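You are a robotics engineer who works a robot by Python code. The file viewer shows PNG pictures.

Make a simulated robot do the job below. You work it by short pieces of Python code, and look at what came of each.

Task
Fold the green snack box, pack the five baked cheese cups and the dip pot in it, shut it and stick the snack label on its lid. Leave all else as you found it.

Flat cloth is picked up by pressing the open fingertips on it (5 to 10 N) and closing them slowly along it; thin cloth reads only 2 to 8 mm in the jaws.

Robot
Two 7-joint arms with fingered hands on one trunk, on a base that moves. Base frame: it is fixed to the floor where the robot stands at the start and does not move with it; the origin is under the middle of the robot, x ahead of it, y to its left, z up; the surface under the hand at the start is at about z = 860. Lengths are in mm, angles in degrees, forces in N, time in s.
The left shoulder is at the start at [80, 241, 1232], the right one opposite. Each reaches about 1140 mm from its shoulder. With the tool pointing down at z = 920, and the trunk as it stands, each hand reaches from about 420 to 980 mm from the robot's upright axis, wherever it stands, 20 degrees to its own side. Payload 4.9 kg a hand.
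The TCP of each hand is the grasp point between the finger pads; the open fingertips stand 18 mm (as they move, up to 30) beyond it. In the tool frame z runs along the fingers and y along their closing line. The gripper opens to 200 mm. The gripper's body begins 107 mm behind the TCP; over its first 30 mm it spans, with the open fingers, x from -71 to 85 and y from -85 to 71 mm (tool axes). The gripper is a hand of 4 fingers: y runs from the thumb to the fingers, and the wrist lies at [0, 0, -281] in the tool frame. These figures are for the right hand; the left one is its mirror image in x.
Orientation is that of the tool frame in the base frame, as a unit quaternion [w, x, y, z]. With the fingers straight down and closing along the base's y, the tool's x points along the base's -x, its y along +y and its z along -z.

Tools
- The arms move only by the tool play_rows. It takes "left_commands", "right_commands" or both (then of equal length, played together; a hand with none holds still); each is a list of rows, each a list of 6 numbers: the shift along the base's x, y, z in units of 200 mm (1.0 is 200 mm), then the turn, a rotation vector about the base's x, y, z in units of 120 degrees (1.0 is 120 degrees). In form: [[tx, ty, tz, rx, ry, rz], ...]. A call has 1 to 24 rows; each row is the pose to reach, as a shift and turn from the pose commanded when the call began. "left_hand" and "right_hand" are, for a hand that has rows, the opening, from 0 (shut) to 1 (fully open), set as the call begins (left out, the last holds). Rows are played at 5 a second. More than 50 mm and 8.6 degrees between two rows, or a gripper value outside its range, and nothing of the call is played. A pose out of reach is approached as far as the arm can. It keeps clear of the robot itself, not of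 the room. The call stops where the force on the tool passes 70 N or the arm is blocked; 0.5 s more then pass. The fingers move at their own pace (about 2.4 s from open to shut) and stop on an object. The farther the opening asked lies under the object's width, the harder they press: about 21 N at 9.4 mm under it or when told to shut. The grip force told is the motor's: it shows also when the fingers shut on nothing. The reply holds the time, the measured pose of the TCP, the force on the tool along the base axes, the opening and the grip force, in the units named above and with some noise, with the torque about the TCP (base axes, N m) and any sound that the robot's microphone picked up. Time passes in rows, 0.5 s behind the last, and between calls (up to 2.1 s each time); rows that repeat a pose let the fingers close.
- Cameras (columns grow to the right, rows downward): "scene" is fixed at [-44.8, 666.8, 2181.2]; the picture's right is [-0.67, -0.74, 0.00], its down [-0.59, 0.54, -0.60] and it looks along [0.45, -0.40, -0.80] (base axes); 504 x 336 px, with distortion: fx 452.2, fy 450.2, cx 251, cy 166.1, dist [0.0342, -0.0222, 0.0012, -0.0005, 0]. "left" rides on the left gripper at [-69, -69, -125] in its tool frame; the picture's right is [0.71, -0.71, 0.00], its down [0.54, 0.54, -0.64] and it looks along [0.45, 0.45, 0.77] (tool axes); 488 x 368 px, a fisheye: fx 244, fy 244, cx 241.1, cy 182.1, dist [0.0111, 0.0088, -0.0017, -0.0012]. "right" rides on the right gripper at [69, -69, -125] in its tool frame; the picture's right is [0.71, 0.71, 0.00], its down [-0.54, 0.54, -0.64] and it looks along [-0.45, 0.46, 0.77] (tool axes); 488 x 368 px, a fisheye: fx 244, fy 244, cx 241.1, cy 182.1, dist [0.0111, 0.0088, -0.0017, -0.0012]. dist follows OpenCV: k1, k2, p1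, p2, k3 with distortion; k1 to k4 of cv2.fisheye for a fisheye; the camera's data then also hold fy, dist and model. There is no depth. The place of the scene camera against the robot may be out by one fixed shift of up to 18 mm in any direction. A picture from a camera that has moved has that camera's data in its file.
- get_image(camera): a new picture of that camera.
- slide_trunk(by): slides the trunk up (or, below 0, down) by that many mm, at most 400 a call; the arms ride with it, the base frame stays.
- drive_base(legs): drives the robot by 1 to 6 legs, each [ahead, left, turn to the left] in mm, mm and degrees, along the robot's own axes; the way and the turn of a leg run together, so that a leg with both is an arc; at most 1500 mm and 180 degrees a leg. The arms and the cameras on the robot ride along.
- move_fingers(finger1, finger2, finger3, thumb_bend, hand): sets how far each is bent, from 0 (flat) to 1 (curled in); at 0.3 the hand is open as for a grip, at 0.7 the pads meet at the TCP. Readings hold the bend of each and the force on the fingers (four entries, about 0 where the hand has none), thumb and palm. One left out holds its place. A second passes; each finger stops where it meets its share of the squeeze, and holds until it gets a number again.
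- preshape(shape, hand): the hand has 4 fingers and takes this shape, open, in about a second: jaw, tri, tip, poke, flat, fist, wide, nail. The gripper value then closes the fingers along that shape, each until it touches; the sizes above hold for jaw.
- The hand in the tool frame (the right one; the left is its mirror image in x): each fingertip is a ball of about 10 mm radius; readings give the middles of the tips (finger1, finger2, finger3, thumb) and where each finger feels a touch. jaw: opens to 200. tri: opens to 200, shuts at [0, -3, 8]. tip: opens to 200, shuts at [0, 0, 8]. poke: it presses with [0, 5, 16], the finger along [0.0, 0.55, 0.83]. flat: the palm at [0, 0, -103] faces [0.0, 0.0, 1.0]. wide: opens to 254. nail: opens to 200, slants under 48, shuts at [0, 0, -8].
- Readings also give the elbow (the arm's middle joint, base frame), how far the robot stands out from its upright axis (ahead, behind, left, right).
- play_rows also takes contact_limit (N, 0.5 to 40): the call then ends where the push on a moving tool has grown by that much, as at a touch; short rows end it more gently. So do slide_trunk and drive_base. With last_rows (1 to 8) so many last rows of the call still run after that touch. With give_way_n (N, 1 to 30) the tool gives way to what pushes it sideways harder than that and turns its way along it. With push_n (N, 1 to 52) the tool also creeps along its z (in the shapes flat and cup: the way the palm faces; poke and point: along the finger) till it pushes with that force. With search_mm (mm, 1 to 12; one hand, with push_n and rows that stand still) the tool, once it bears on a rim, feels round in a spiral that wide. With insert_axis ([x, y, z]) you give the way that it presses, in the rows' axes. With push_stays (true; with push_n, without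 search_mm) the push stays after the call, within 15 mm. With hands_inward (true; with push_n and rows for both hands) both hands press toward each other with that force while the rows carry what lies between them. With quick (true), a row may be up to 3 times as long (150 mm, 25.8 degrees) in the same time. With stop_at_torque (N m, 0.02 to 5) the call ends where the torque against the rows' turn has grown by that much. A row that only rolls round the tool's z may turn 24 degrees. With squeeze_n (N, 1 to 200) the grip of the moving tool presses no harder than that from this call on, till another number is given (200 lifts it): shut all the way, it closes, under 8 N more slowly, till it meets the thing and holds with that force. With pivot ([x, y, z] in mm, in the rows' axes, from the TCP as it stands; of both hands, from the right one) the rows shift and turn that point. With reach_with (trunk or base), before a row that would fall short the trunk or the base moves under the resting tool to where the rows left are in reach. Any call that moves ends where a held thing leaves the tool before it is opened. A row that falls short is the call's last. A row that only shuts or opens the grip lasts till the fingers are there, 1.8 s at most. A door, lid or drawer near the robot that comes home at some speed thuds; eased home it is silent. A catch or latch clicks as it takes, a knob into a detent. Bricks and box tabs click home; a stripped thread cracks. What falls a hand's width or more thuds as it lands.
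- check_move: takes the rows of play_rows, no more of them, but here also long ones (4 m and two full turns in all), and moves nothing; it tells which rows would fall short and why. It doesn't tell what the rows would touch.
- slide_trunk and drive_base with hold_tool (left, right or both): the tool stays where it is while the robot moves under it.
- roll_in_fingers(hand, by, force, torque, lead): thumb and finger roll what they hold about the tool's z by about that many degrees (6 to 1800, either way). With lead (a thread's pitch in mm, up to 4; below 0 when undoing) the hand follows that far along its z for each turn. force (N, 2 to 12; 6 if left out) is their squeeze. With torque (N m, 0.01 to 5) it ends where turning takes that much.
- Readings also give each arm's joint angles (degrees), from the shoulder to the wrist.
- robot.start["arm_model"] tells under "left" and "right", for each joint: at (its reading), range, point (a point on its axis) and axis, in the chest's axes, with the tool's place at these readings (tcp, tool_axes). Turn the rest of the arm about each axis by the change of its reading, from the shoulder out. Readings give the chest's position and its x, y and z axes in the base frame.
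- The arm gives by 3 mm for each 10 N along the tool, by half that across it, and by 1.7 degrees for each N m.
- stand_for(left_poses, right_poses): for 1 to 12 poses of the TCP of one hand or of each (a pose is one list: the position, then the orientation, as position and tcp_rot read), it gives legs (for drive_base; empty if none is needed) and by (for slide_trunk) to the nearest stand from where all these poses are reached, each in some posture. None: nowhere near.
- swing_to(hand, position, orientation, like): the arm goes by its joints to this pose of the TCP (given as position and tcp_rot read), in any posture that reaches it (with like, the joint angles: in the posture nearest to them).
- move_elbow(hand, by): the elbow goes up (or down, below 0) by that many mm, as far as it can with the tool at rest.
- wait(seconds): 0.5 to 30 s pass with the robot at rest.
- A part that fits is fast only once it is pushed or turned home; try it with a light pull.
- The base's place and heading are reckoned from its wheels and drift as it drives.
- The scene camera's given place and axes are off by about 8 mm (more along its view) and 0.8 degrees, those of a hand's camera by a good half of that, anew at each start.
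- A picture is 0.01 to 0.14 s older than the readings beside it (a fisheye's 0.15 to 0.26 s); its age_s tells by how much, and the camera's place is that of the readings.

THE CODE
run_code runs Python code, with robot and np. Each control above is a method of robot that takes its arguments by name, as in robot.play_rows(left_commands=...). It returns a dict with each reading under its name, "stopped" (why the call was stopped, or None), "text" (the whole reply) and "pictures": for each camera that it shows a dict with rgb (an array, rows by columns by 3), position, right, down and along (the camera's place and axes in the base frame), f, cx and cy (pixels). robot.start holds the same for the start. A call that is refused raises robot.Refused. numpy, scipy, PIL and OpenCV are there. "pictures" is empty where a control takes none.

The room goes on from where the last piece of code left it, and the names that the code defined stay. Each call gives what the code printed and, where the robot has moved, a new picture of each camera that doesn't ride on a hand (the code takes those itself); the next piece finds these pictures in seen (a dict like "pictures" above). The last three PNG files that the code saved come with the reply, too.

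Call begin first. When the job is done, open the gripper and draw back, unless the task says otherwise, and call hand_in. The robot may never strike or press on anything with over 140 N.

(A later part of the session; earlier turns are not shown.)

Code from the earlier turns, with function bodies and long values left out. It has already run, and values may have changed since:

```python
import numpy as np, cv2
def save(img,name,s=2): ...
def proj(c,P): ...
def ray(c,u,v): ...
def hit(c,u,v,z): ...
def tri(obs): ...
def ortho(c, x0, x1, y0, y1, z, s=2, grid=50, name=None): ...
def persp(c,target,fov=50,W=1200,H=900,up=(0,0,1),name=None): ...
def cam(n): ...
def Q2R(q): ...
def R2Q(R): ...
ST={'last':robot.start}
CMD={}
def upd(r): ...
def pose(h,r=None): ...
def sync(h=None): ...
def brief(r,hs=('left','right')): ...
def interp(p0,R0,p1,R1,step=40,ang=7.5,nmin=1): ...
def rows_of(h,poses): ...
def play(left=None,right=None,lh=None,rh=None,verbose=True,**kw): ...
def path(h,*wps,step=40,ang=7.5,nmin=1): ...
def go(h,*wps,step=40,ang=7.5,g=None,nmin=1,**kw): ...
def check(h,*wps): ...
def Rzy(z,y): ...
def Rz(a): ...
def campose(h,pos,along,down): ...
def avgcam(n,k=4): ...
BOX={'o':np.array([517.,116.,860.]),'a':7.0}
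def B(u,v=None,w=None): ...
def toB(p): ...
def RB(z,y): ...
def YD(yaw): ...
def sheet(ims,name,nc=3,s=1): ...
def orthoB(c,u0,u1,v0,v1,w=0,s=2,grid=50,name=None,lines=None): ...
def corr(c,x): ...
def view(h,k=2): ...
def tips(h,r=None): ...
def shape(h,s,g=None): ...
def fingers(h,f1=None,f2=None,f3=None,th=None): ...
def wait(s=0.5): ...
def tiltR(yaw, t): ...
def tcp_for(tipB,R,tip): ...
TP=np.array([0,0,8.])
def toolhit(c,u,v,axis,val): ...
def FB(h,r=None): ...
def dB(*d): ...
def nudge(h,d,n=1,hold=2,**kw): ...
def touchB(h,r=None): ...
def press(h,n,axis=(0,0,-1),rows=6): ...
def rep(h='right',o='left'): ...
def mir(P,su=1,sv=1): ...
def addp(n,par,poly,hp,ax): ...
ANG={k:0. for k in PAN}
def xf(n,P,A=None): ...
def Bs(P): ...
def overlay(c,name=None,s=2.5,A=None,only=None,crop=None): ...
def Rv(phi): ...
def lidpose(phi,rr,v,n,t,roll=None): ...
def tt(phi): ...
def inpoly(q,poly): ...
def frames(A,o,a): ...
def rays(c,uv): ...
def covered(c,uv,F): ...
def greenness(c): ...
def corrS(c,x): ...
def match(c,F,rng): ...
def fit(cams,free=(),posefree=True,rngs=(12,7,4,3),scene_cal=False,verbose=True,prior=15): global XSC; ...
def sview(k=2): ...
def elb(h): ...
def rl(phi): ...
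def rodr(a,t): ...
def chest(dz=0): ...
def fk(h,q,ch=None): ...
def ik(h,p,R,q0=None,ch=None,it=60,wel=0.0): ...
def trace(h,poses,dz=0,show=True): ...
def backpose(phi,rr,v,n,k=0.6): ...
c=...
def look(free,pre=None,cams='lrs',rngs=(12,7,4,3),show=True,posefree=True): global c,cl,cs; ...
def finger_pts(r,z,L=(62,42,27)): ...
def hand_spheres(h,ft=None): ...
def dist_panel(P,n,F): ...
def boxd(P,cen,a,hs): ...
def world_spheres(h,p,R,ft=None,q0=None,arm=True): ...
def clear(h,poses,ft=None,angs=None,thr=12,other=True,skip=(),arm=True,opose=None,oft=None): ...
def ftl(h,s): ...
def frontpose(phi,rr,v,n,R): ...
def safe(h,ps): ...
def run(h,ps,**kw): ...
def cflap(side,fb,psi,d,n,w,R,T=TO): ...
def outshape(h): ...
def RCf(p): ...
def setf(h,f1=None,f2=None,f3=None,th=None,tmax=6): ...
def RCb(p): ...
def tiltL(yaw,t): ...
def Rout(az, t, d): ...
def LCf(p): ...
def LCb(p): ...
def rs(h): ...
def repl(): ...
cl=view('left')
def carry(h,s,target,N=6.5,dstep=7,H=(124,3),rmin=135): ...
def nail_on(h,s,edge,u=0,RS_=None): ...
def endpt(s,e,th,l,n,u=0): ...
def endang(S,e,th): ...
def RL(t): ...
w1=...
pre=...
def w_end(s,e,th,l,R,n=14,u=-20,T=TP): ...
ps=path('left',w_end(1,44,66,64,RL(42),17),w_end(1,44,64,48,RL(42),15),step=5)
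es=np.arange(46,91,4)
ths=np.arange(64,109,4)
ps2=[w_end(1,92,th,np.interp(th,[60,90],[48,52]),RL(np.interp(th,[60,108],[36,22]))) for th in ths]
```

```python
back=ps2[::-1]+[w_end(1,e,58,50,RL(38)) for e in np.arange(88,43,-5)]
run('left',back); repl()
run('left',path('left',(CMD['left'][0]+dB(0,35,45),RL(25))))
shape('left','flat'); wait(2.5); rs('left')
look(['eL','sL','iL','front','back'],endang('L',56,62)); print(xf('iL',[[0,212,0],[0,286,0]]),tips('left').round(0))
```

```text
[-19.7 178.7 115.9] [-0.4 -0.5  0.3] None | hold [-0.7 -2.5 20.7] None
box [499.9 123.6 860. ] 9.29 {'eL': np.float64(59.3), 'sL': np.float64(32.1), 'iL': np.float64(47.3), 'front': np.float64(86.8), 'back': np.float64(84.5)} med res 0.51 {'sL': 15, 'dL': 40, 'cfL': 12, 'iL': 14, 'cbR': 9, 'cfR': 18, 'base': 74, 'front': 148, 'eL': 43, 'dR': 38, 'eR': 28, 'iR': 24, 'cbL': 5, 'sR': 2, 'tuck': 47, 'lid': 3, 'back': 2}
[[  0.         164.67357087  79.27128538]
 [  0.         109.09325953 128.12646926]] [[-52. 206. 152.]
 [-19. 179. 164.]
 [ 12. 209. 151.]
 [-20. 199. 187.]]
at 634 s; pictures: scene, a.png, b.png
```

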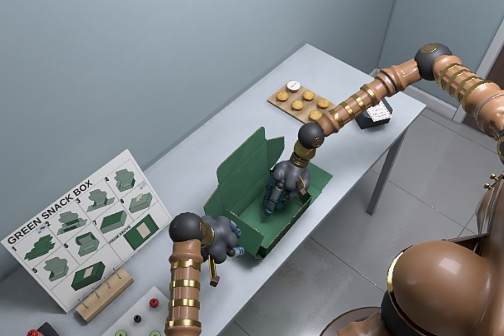

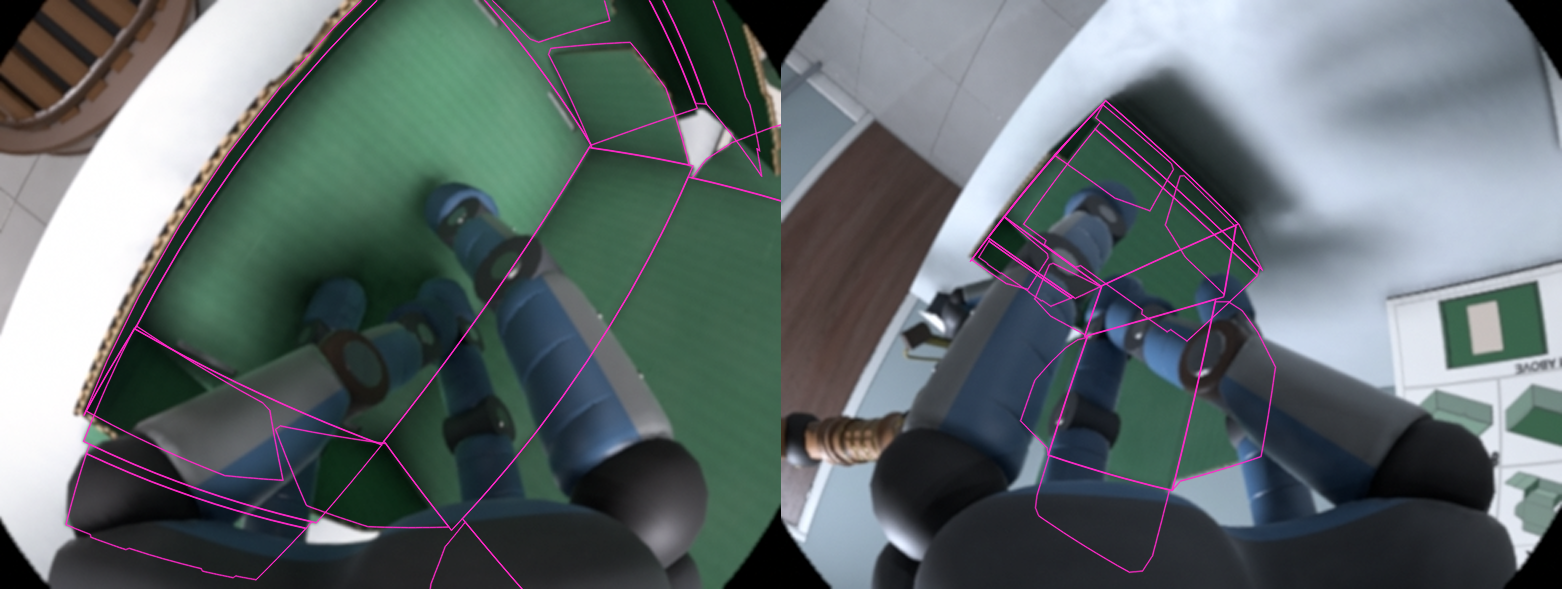

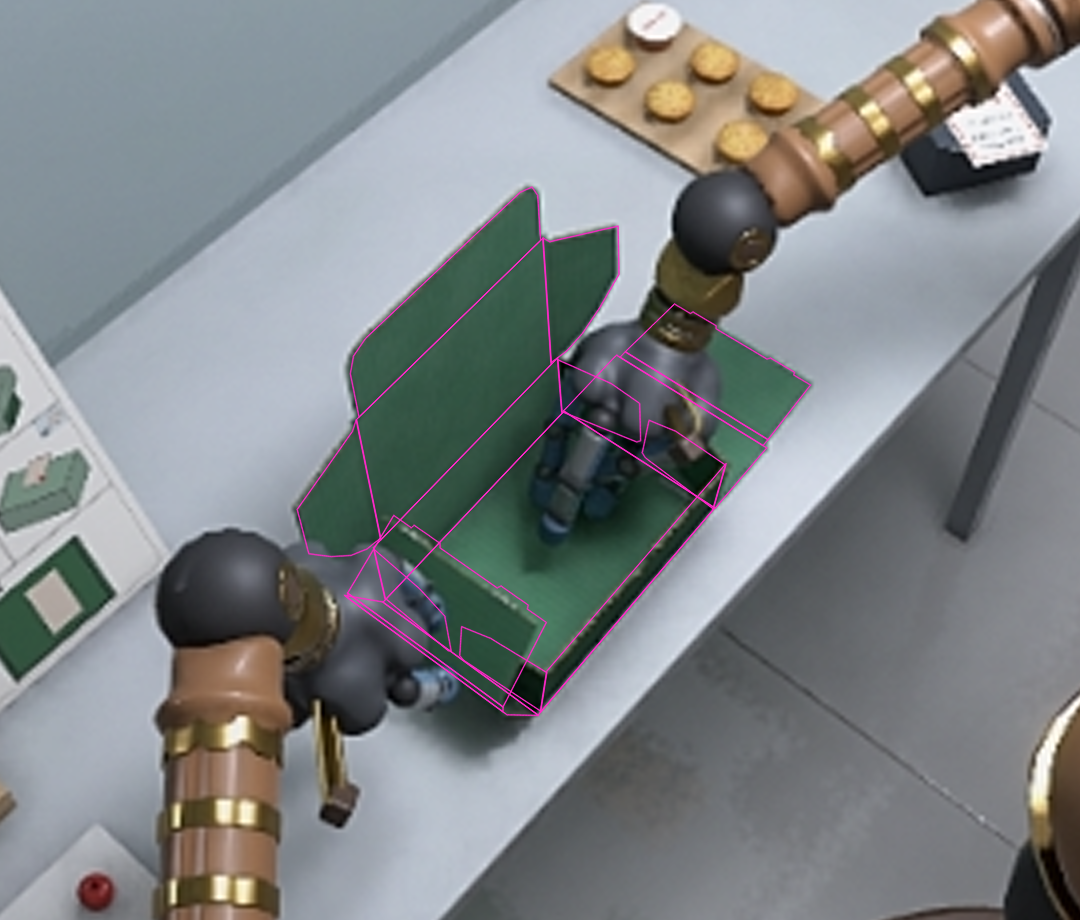

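```python
T13=np.array([0,5,20.])
def w_flat(s,e,th,l,t,RR,n=14,u=-5):
    R=RR(t); b=np.radians(e+th); el=np.array([0,s*np.cos(b),np.sin(b)]); en=np.array([0,s*np.sin(b),-np.cos(b)])
    d2=Rz(-BOX['a']).apply(R.apply(np.array([0,34,19.])-T13)); extra=0
    if l+d2@el<92: extra=max(0,-(d2@en))
    return (tcp_for(endpt(s,e,th,l,n+extra,u),R,T13),R)
SEQ=[(57,70,36,30),(70,72,36,25),(82,74,36,18),(90,78,38,12),(91,90,44,4),(91,105,50,-4),(91,120,54,-12),(91,135,57,-19),(91,150,59,-24),(91,165,60,-27),(90,178,60,-28)]
def dense(S,k=4):
    S=np.array(S,float); return [S[i]+(S[i+1]-S[i])*j/k for i in range(len(S)-1) for j in range(k)]+[S[-1]]
D=dense(SEQ)
ws=[w_flat(1,e,th,l,t,RL,n=np.interp(th,[90,180],[15,18])) for e,th,l,t in D]
clear('left',ws,angs=[endang('L',min(e,90),th) for e,th,l,t in D],thr=15); print(safe('left',ws))
```

```text
left n 41 joint margin (2, 31) | other-palm -23@33, other-f2p -21@34, iL-f3T -5@40, base-f2T -4@40, other-f2m -3@32, iL-f1T -3@40, iL-f2T -2@0, table-f2T -1@40, iL-f3d 3@40, iL-f1d 5@40, eL-f3T 7@40, base-f2d 8@40, other-f2d 9@30, eL-f1T 10@40, cbL-f3T 10@40, cfL-f1T 10@40
True
at 634 s; pictures: scene
```

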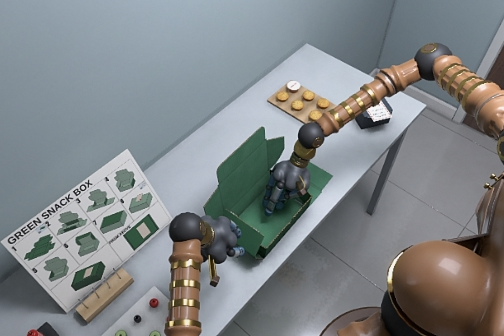

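```python
for te in (-12,-16,-20):
    SEQ=[(57,70,36,30),(70,72,36,25),(82,74,36,18),(90,78,38,12),(91,90,44,6),(91,105,50,2),(91,120,54,-2),(91,135,56,te*0.4),(91,150,57,te*0.7),(91,165,57,te*0.9),(90,178,56,te)]
    D=dense(SEQ)
    ws=[w_flat(1,e,th,l,t,RL,n=np.interp(th,[90,180],[15,18])) for e,th,l,t in D]
    clear('left',ws,angs=[endang('L',min(e,90),th) for e,th,l,t in D],thr=12)
```

```text
left n 41 joint margin (10, 30) | iL-f3T -5@40, iL-f1T -3@40, iL-f2T -2@0, iL-f3d -2@40, iL-f1d 1@40, iL-f3m 2@40, iL-f1m 4@40, eL-f3T 7@40, iL-thm 8@40, base-f2T 8@40, sL-f3m 8@40, sL-thm 8@40, eL-f1T 9@40, cbL-f3T 10@40, cfL-f1T 10@40, sL-f1m 10@40
left n 41 joint margin (8, 33) | iL-f3T -5@40, iL-f1T -3@40, iL-f2T -2@0, iL-f3d -1@40, iL-f1d 2@40, iL-f3m 5@40, base-f2T 6@40, iL-f1m 7@40, eL-f3T 7@40, table-f2T 9@40, eL-f1T 10@40, cbL-f3T 10@40, other-f2p 10@34, cfL-f1T 10@40, iL-f2d 11@0, iL-thm 11@40
left n 41 joint margin (6, 35) | iL-f3T -5@40, iL-f1T -3@40, iL-f2T -2@0, iL-f3d 1@40, other-f2p 2@35, other-palm 2@36, iL-f1d 3@40, base-f2T 4@40, table-f2T 7@40, eL-f3T 7@40, iL-f3m 8@40, iL-f1m 10@40, eL-f1T 10@40, cbL-f3T 10@40, cfL-f1T 10@40, other-f2m 11@32
at 634 s; pictures: none, as the robot has not moved
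```

```python
te=-16
SEQ=[(57,70,36,30),(70,72,36,25),(82,74,36,18),(90,78,38,12),(91,90,44,6),(91,105,50,2),(91,120,54,-2),(91,135,56,te*0.4),(91,150,57,te*0.7),(91,165,57,te*0.9),(90,178,56,te)]
D=dense(SEQ)
ws=[w_flat(1,e,th,l,t,RL,n=np.interp(th,[90,180],[15,18])) for e,th,l,t in D]
pre=path('left',w_flat(1,50,66,36,30,RL,n=20),step=15)
run('left',pre+ws[:21]+[ws[20]]*2,contact_limit=8); print(FB('left').round(1),touchB('left'))
run('left',ws[21:33]+[ws[32]]*2,contact_limit=8); print(FB('left').round(1),touchB('left'))
look(['eL','sL','iL','front','back'],endang('L',80,155)); save(c['rgb'][0:200,290:488],'c.png',5)
```

```text
[ 0.1 -0.5  1.5] [None, None, array([30.2, 78.4, 75.1]), None]
[ 0.3 -1.1  1.3] [None, None, array([31.5, 88.9, 33.4]), None]
box [500.5 124.3 860. ] 9.45 {'eL': np.float64(87.6), 'sL': np.float64(78.7), 'iL': np.float64(60.5), 'front': np.float64(85.0), 'back': np.float64(84.7)} med res 0.4 {'sL': 21, 'iR': 27, 'dL': 37, 'cfL': 23, 'cfR': 7, 'front': 83, 'eL': 58, 'cbL': 14, 'back': 2, 'iL': 1, 'cbR': 5, 'eR': 17, 'tuck': 47, 'base': 56, 'lid': 3, 'dR': 23, 'sR': 1}
at 647 s; pictures: scene, a.png, b.png, c.png
```

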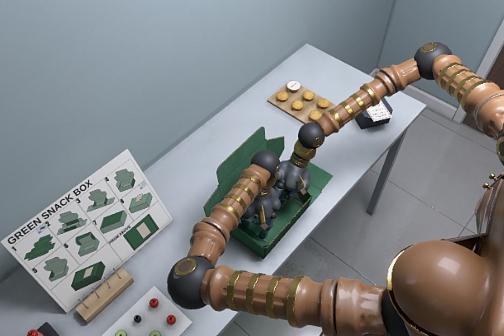

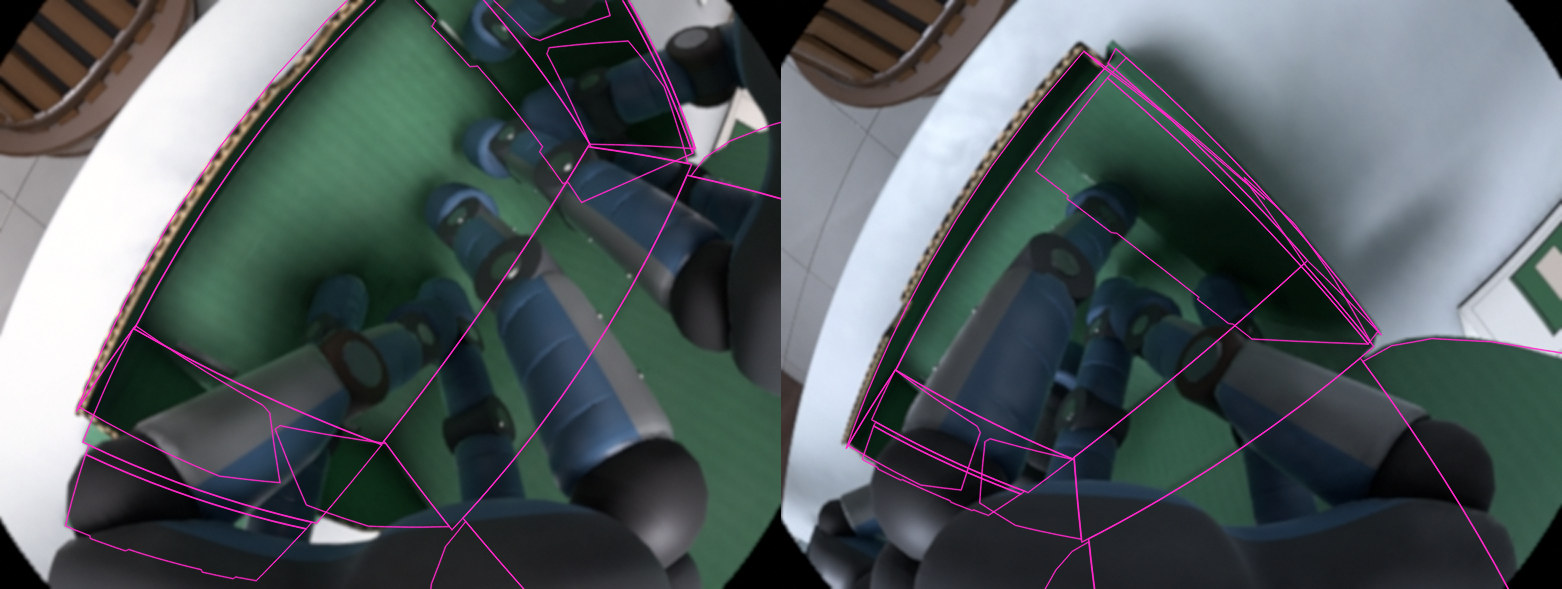

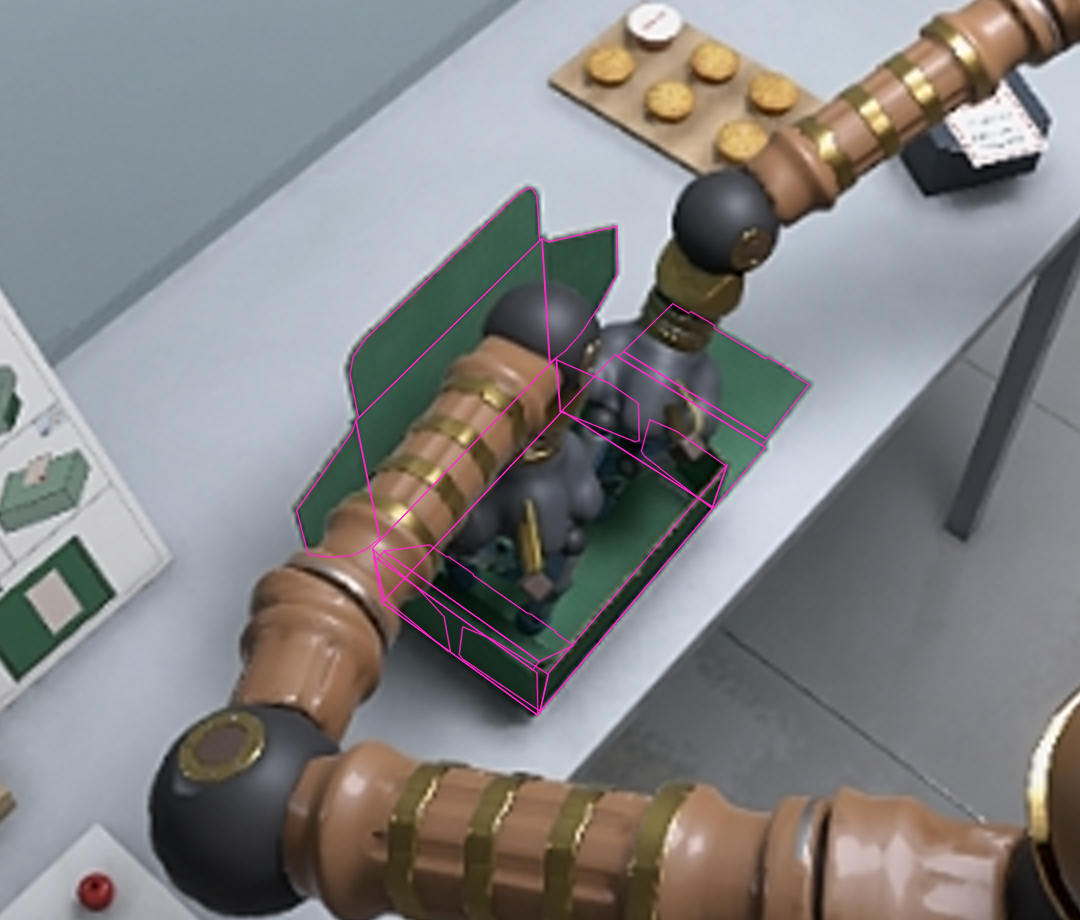

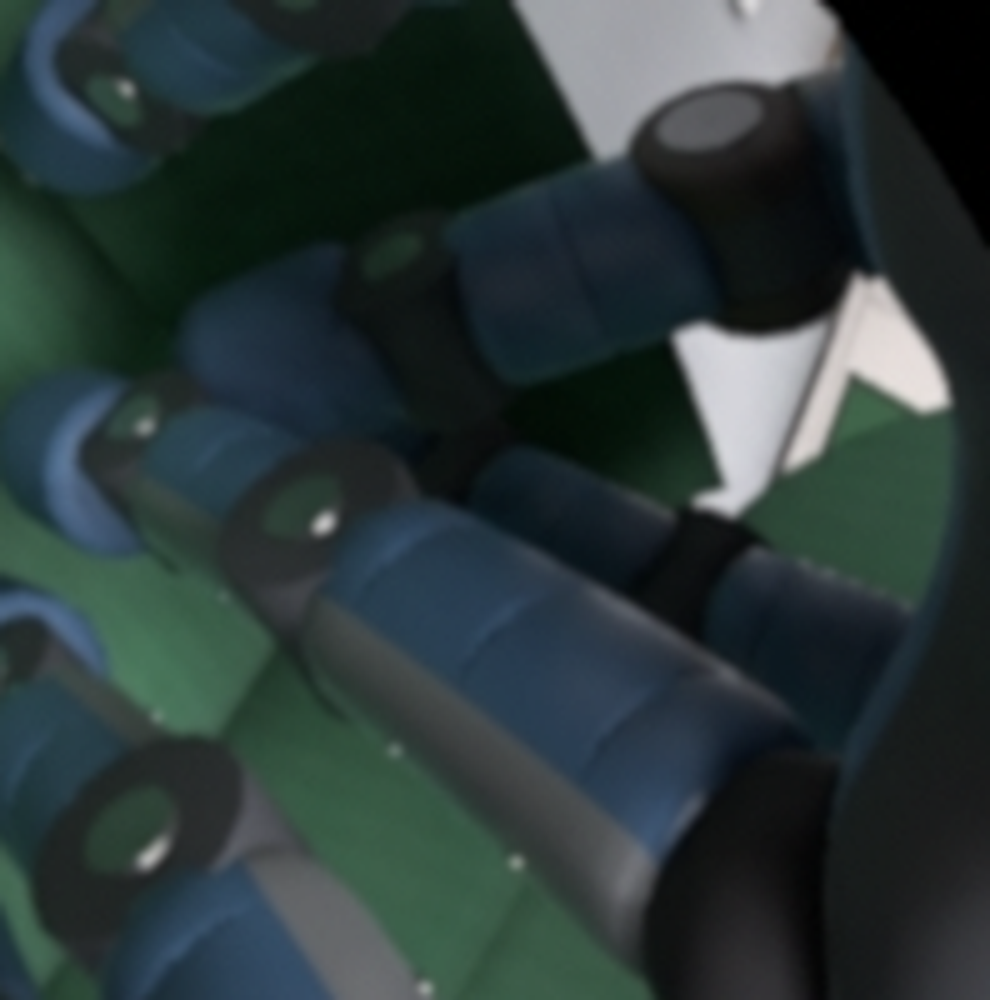

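```python
def sounds(r):
    return [l for l in r['text'].split('\n') if not (l.startswith(('left','right','time','trunk','robot','stands','chest')))]
for i in (34,36,38,39,40):
    r=run('left',path('left',ws[i],step=3)+[ws[i]]*2,contact_limit=8); print(i,tips('left')[[0,2]].round(0).tolist(),FB('left').round(1),touchB('left'),sounds(r))
    if r['stopped'] or abs(FB('left')[1])>6: break
```

```text
34 [[-37.0, 86.0, 36.0], [20.0, 88.0, 39.0]] [-0.1 -1.2  0.6] [None, None, array([27.5, 94.9, 29.7]), None] []
36 [[-35.0, 91.0, 32.0], [35.0, 93.0, 33.0]] [-0.4 -1.2  1.1] [None, None, array([ 38.2, 101.3,  23.3]), None] []
38 [[-35.0, 98.0, 30.0], [27.0, 98.0, 30.0]] [ 0.7 -1.3  0.4] [None, None, array([ 31.7, 106.6,  21.3]), None] []
39 [[-36.0, 101.0, 28.0], [27.0, 103.0, 29.0]] [ 0.2 -1.4  0.4] [None, None, array([ 31.2, 110.2,  21.4]), None] []
40 [[-35.0, 104.0, 28.0], [29.0, 105.0, 29.0]] [-0.  -2.4  0. ] [None, None, array([ 31.6, 112.5,  22. ]), None] []
at 655 s; pictures: scene
```

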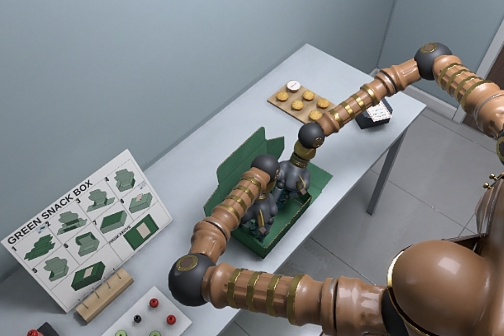

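```python
for i in range(7):
    r=nudge('left',(0,1.5,0),n=2); print(tips('left')[[0,2]].round(0).tolist(),FB('left').round(1),touchB('left'),FB('right').round(1),sounds(r))
    if r['stopped'] or abs(FB('left')[1])>8 or sounds(r): break
look(['eL','front','back'],endang('L',90,180)); save(cl['rgb'],'c.png',2.5)
```

```text
[[-35.0, 105.0, 28.0], [25.0, 106.0, 30.0]] [ 0.8 -2.9 -0.6] [None, None, array([ 29.7, 114.2,  24.8]), None] [-0.2  2.9 24. ] []
[[-36.0, 106.0, 27.0], [30.0, 107.0, 29.0]] [-1.  -3.2  0.6] [None, None, array([ 32.2, 115.8,  22.5]), None] [-0.3  2.7 20.5] []
[[-37.0, 108.0, 28.0], [28.0, 109.0, 29.0]] [-0.2 -3.2  0.1] [None, None, array([ 29.9, 118. ,  24.1]), None] [ 0.1 -0.6 17.2] []
[[-36.0, 109.0, 28.0], [28.0, 111.0, 29.0]] [ 1.3 -4.3  0.2] [None, None, array([ 29.7, 118.6,  25. ]), None] [-0.3 -2.8 23.4] []
[[-35.0, 109.0, 29.0], [28.0, 111.0, 29.0]] [ 1.  -5.8  0.2] [array([-35.6, 118.5,  27.9]), None, array([ 30.2, 118.4,  25.1]), None] [ 0.2  0.5 23.3] []
[[-35.0, 109.0, 29.0], [27.0, 110.0, 28.0]] [ 1.5 -8.3 -0.4] [array([-35.9, 119.9,  28.8]), None, array([ 29.7, 118.8,  23.6]), None] [ 0.   1.4 21.3] []
box [500.5 125.6 860. ] 9.36 {'eL': np.float64(94.1), 'front': np.float64(84.7), 'back': np.float64(84.9)} med res 0.4 {'cfL': 34, 'dL': 30, 'cfR': 10, 'base': 75, 'front': 84, 'eL': 53, 'cbL': 33, 'back': 5, 'sL': 4, 'iR': 25, 'cbR': 5, 'eR': 17, 'sR': 2, 'tuck': 47, 'lid': 3, 'dR': 26}
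at 663 s; pictures: scene, a.png, b.png, c.png
```

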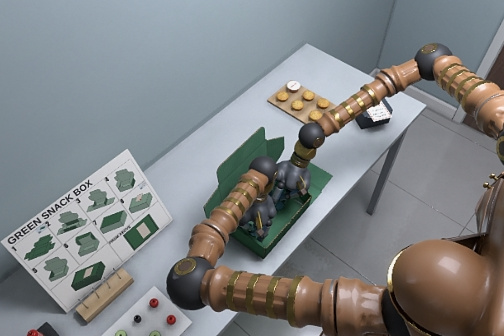

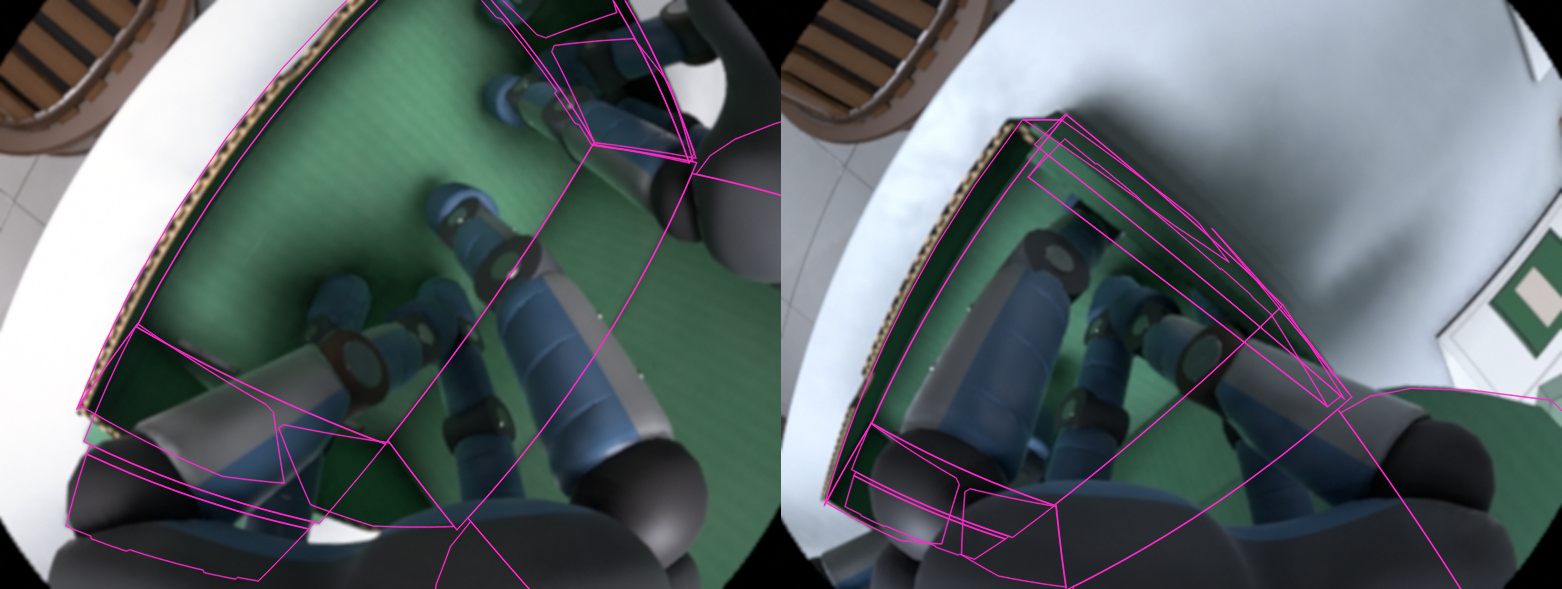

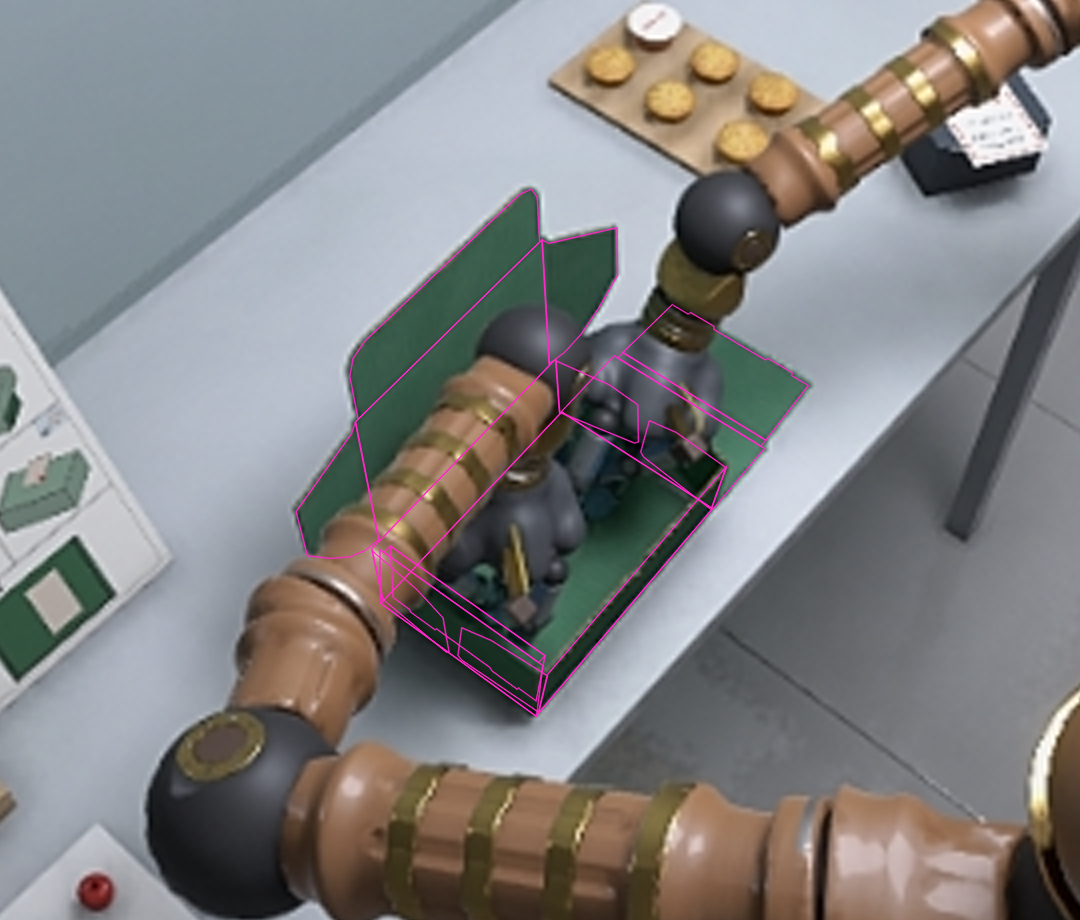

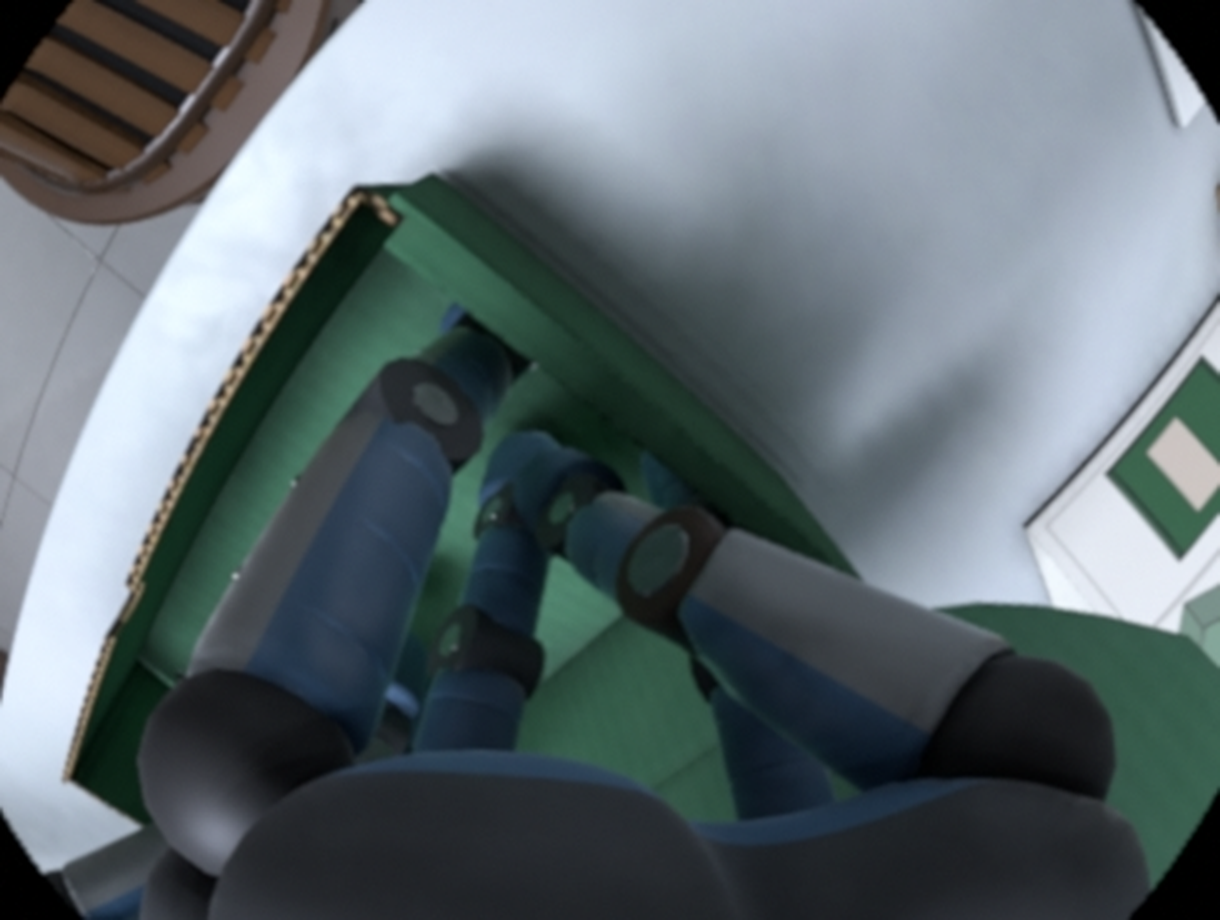

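```python
keys=set()
for t in ST['log']:
    for l in t.split('\n'): keys.add(l.split(':')[0][:40])
print(sorted(keys))
for d in (3,3,4,6):
    r=nudge('left',(0,-d,0),n=2); print(tips('left')[[0,2]].round(0).tolist(),FB('left').round(1),touchB('left'),sounds(r))
```

```text
['chest axes', 'chest position', "left joints allow a turn about the tool'", 'left_bend', 'left_elbow', 'left_finger forces', 'left_fingertips', 'left_grip_width', 'left_gripper_force', 'left_joint angles', 'left_mean force', 'left_moment', 'left_position', 'left_shape', 'left_still pressing with', 'left_tcp_rot', 'left_touch', 'left_wrist_force', 'right joints allow a turn about the tool', 'right_bend', 'right_elbow', 'right_finger forces', 'right_fingertips', 'right_grip_width', 'right_gripper_force', 'right_joint angles', 'right_mean force', 'right_moment', 'right_position', 'right_shape', 'right_still pressing with', 'right_tcp_rot', 'right_touch', 'right_wrist_force', 'robot x, y, heading', 'stands out', 'stopped in row 10 (left hand)', 'stopped in row 11 (right hand)', 'stopped in row 2 (left hand)', 'stopped in row 3 (left hand)', 'stopped in row 6 (left hand)', 'stopped in row 6 (right hand)', 'stopped in row 7 (left hand)', 'stopped in row 7 (right hand)', 'stopped in row 8 (right hand)', 'stopped in row 9 (left hand)', 'stopped in row 9 (right hand)', 'time', 'trunk travel left (down, up)']
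[[-35.0, 107.0, 28.0], [28.0, 110.0, 28.0]] [ 1.4 -5.9 -2. ] [None, None, array([ 29.9, 118.5,  22.6]), None] []
[[-34.0, 106.0, 29.0], [27.0, 110.0, 30.0]] [ 0.8 -3.4  0.4] [None, None, array([ 28.7, 119.3,  26.5]), None] []
[[-35.0, 102.0, 29.0], [28.0, 103.0, 30.0]] [ 0.2 -0.8  0.1] [None, None, array([ 29.4, 111.9,  23.5]), None] []
[[-37.0, 96.0, 28.0], [28.0, 99.0, 29.0]] [ 0.3 -0.9  0.5] [None, None, array([ 32.1, 106.4,  19.6]), None] []
at 668 s; pictures: scene
```

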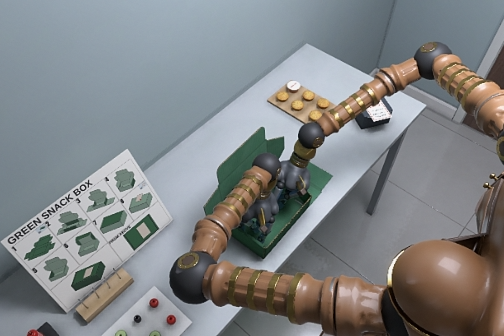

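```python
ps=[ws[i] for i in range(36,11,-1)]
run('left',ps); print(touchB('left'))
nudge('left',(0,25,35),n=3)
look(['eL','sL','iL','front','back'],endang('L',70,130)); save(cl['rgb'],'c.png',2.5)
```

```text
None
box [500.4 125.5 860. ] 9.39 {'eL': np.float64(68.1), 'sL': np.float64(214.9), 'iL': np.float64(40.0), 'front': np.float64(87.0), 'back': np.float64(84.9)} med res 0.55 {'iR': 31, 'cfL': 15, 'dL': 18, 'cbR': 9, 'cfR': 9, 'base': 42, 'front': 110, 'eL': 14, 'cbL': 9, 'back': 10, 'dR': 50, 'eR': 16, 'sR': 2, 'tuck': 35}
at 677 s; pictures: scene, a.png, b.png, c.png
```

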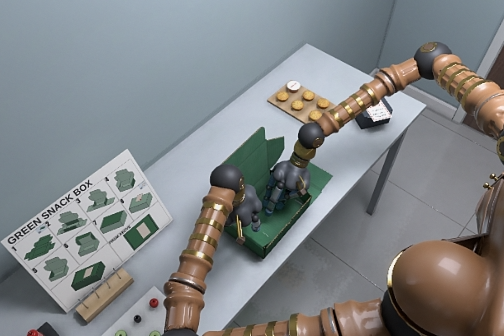

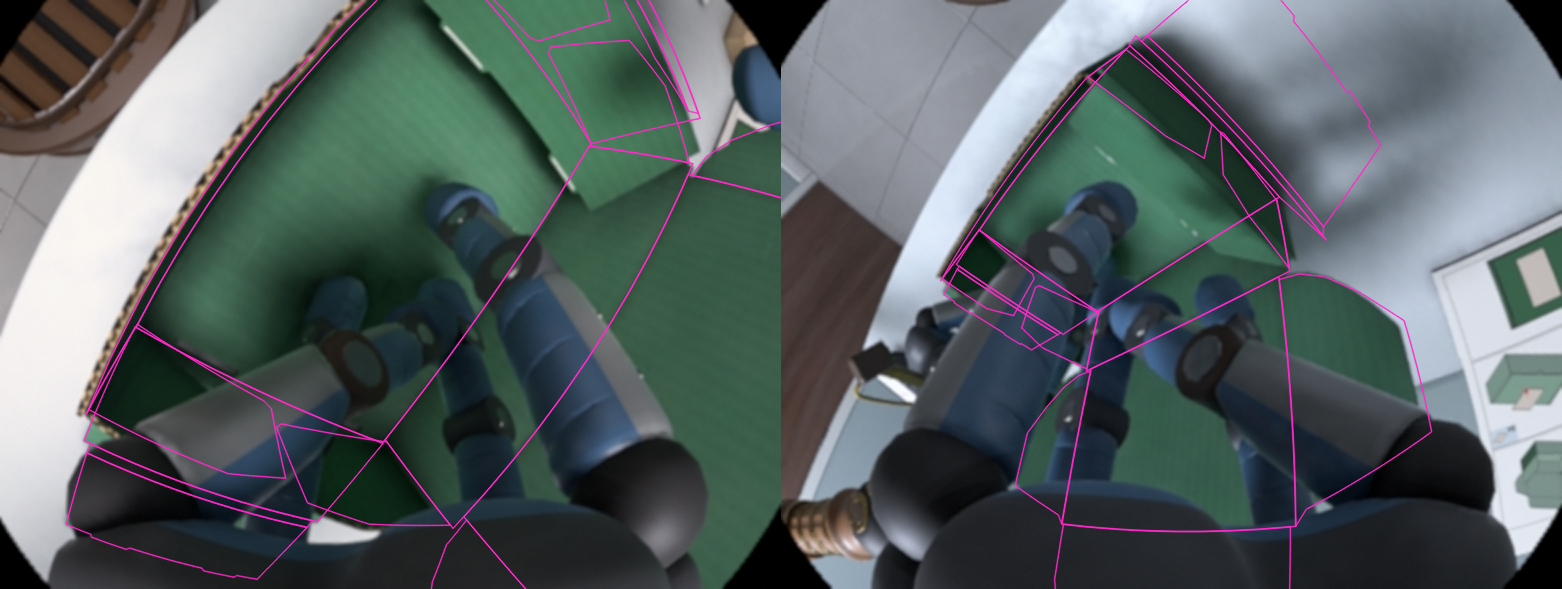

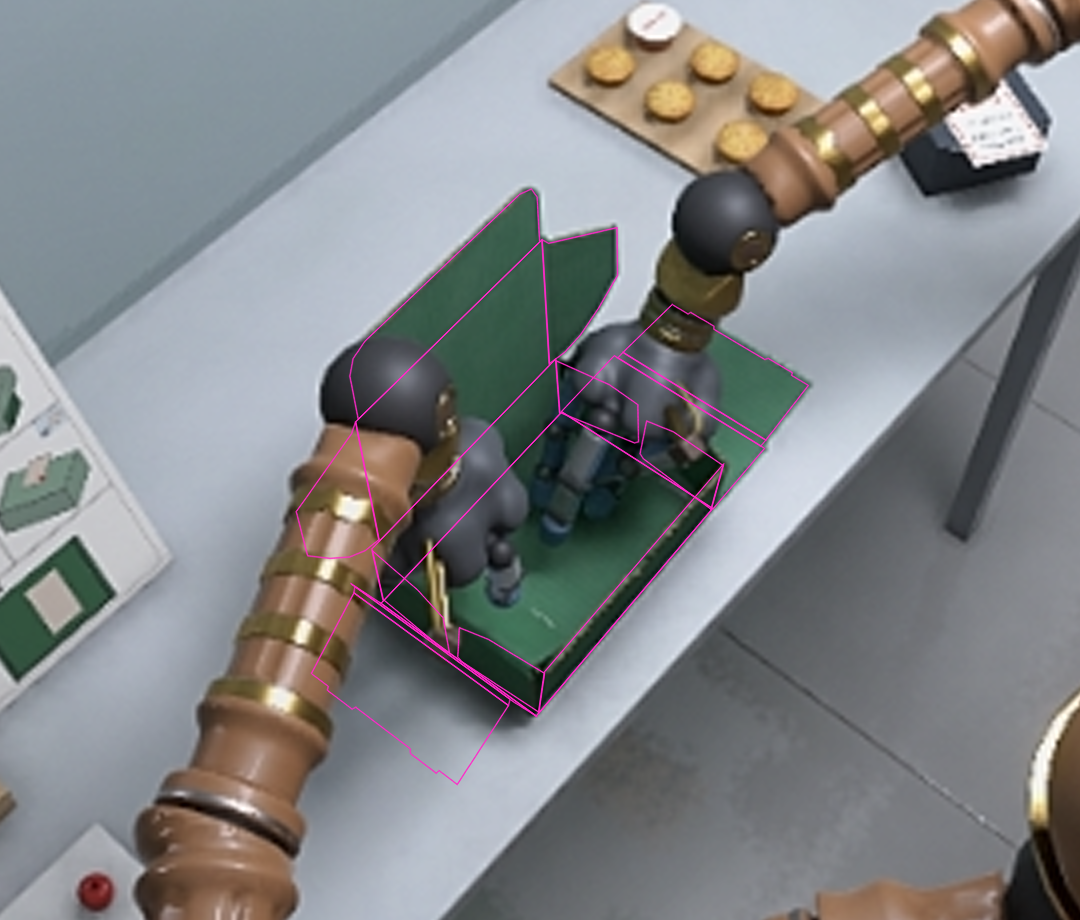

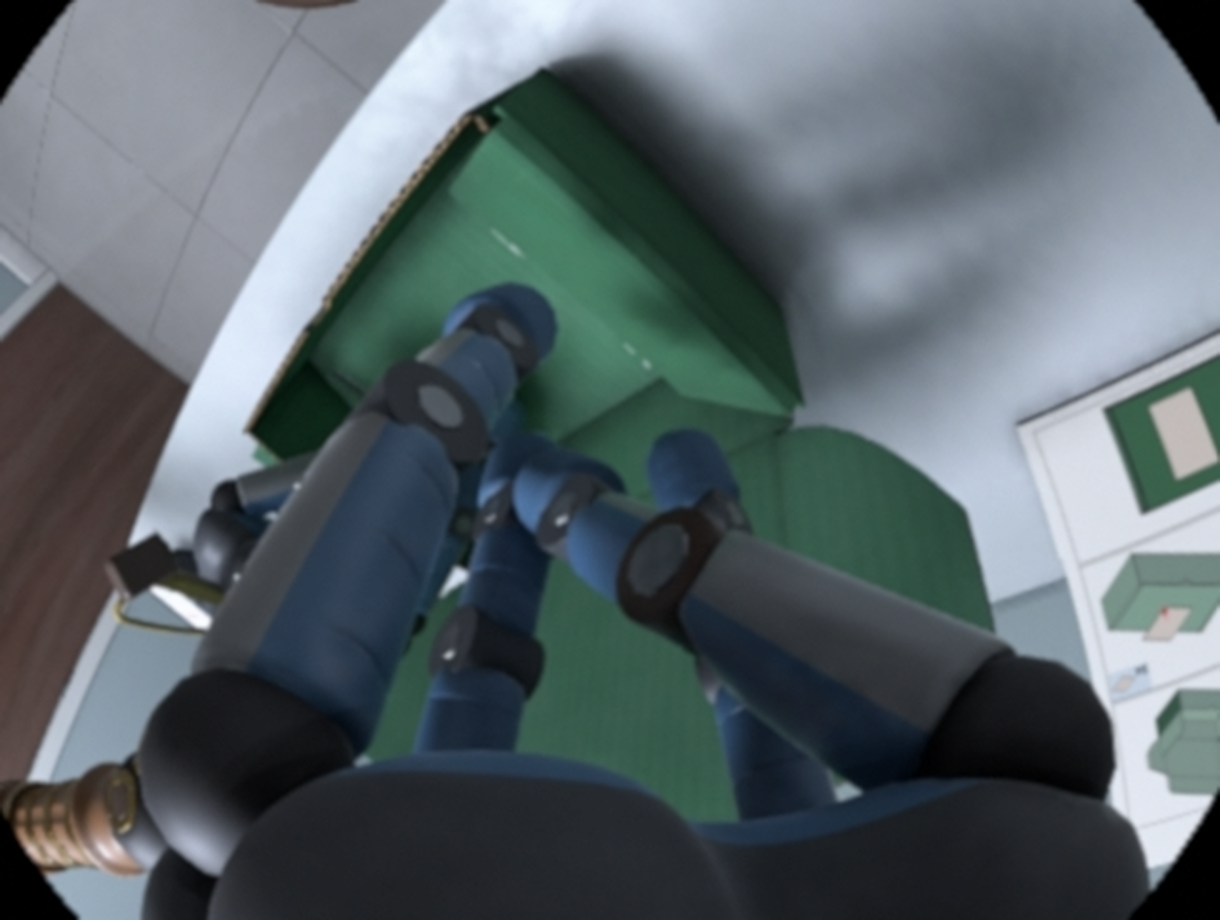

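```python
ANG.update(eL=87,sL=80,iL=48)
rs('left'); shape('left','jaw'); wait(0.5)
VV=[]
for W in [(B(-135,110,125),tiltR(180,0)),(B(-150,150,110),tiltR(195,10))]:
    ps=path('left',W,step=25); res=clear('left',ps,thr=10)
    if res and min(v[0] for v in res.values())<3: continue
    run('left',ps); VV.append(view('left',4))
ims=[persp(v,B(-75,122,60),fov=32,W=750,H=900) for v in VV]
sheet(ims,'a.png',2); sheet([v['rgb'] for v in VV],'b.png',2,1.6)
```

```text
left n 6 joint margin (1, 5) | dL-f3T -2@0, lid-f3T 1@0, dL-f3d 3@0, lid-f3d 6@0
left n 7 joint margin (5, 5) | dL-f3T -3@0, dL-f3d 2@0, lid-f3T 8@0
Traceback (most recent call last):
  File "code81", line 10, in <module>
    sheet(ims,'a.png',2); sheet([v['rgb'] for v in VV],'b.png',2,1.6)
    ~~~~~^^^^^^^^^^^^^^^
  File "code9", line 23, in sheet
    Image.fromarray(np.vstack([np.hstack(ims[i:i+nc]) for i in range(0,len(ims),nc)])).save(name)
                    ~~~~~~~~~^^^^^^^^^^^^^^^^^^^^^^^^^^^^^^^^^^^^^^^^^^^^^^^^^^^^^^^^
ValueError: need at least one array to concatenate
at 679 s; pictures: scene
```

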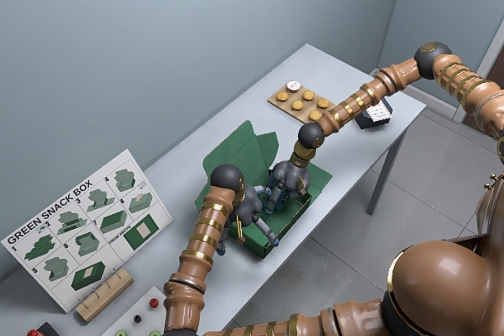

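```python
print(FB('left'),touchB('left'))
VV=[]
for W in [(B(-135,110,130),tiltR(180,0)),(B(-150,150,115),tiltR(190,10))]:
    ps=path('left',W,step=25); res=clear('left',ps[2:],thr=10)
    run('left',ps); VV.append(view('left',4))
look(['front','back','lid'],show=False)
ims=[persp(v,B(-75,122,60),fov=32,W=750,H=900) for v in VV]
sheet(ims,'a.png',2); sheet([overlay(v,s=1.6) for v in VV],'b.png',2)
```

```text
[-2.84754907  0.12634997 -0.52      ] [None, None, array([114.2, 126.8, 142.6]), None]
left n 4 joint margin (3, 2) | 
left n 0 joint margin (99, 0) | 
box [499.6 126.1 860. ] 9.08 {'front': np.float64(87.6), 'back': np.float64(79.1), 'lid': np.float64(1.0)} med res 0.41 {'iR': 40, 'dL': 38, 'cfL': 5, 'cbR': 14, 'cfR': 8, 'base': 80, 'front': 73, 'eL': 59, 'dR': 31, 'eR': 27, 'sR': 3, 'sL': 13, 'iL': 1, 'cbL': 22, 'tuck': 47, 'lid': 2, 'back': 11}
at 684 s; pictures: scene, a.png, b.png
```

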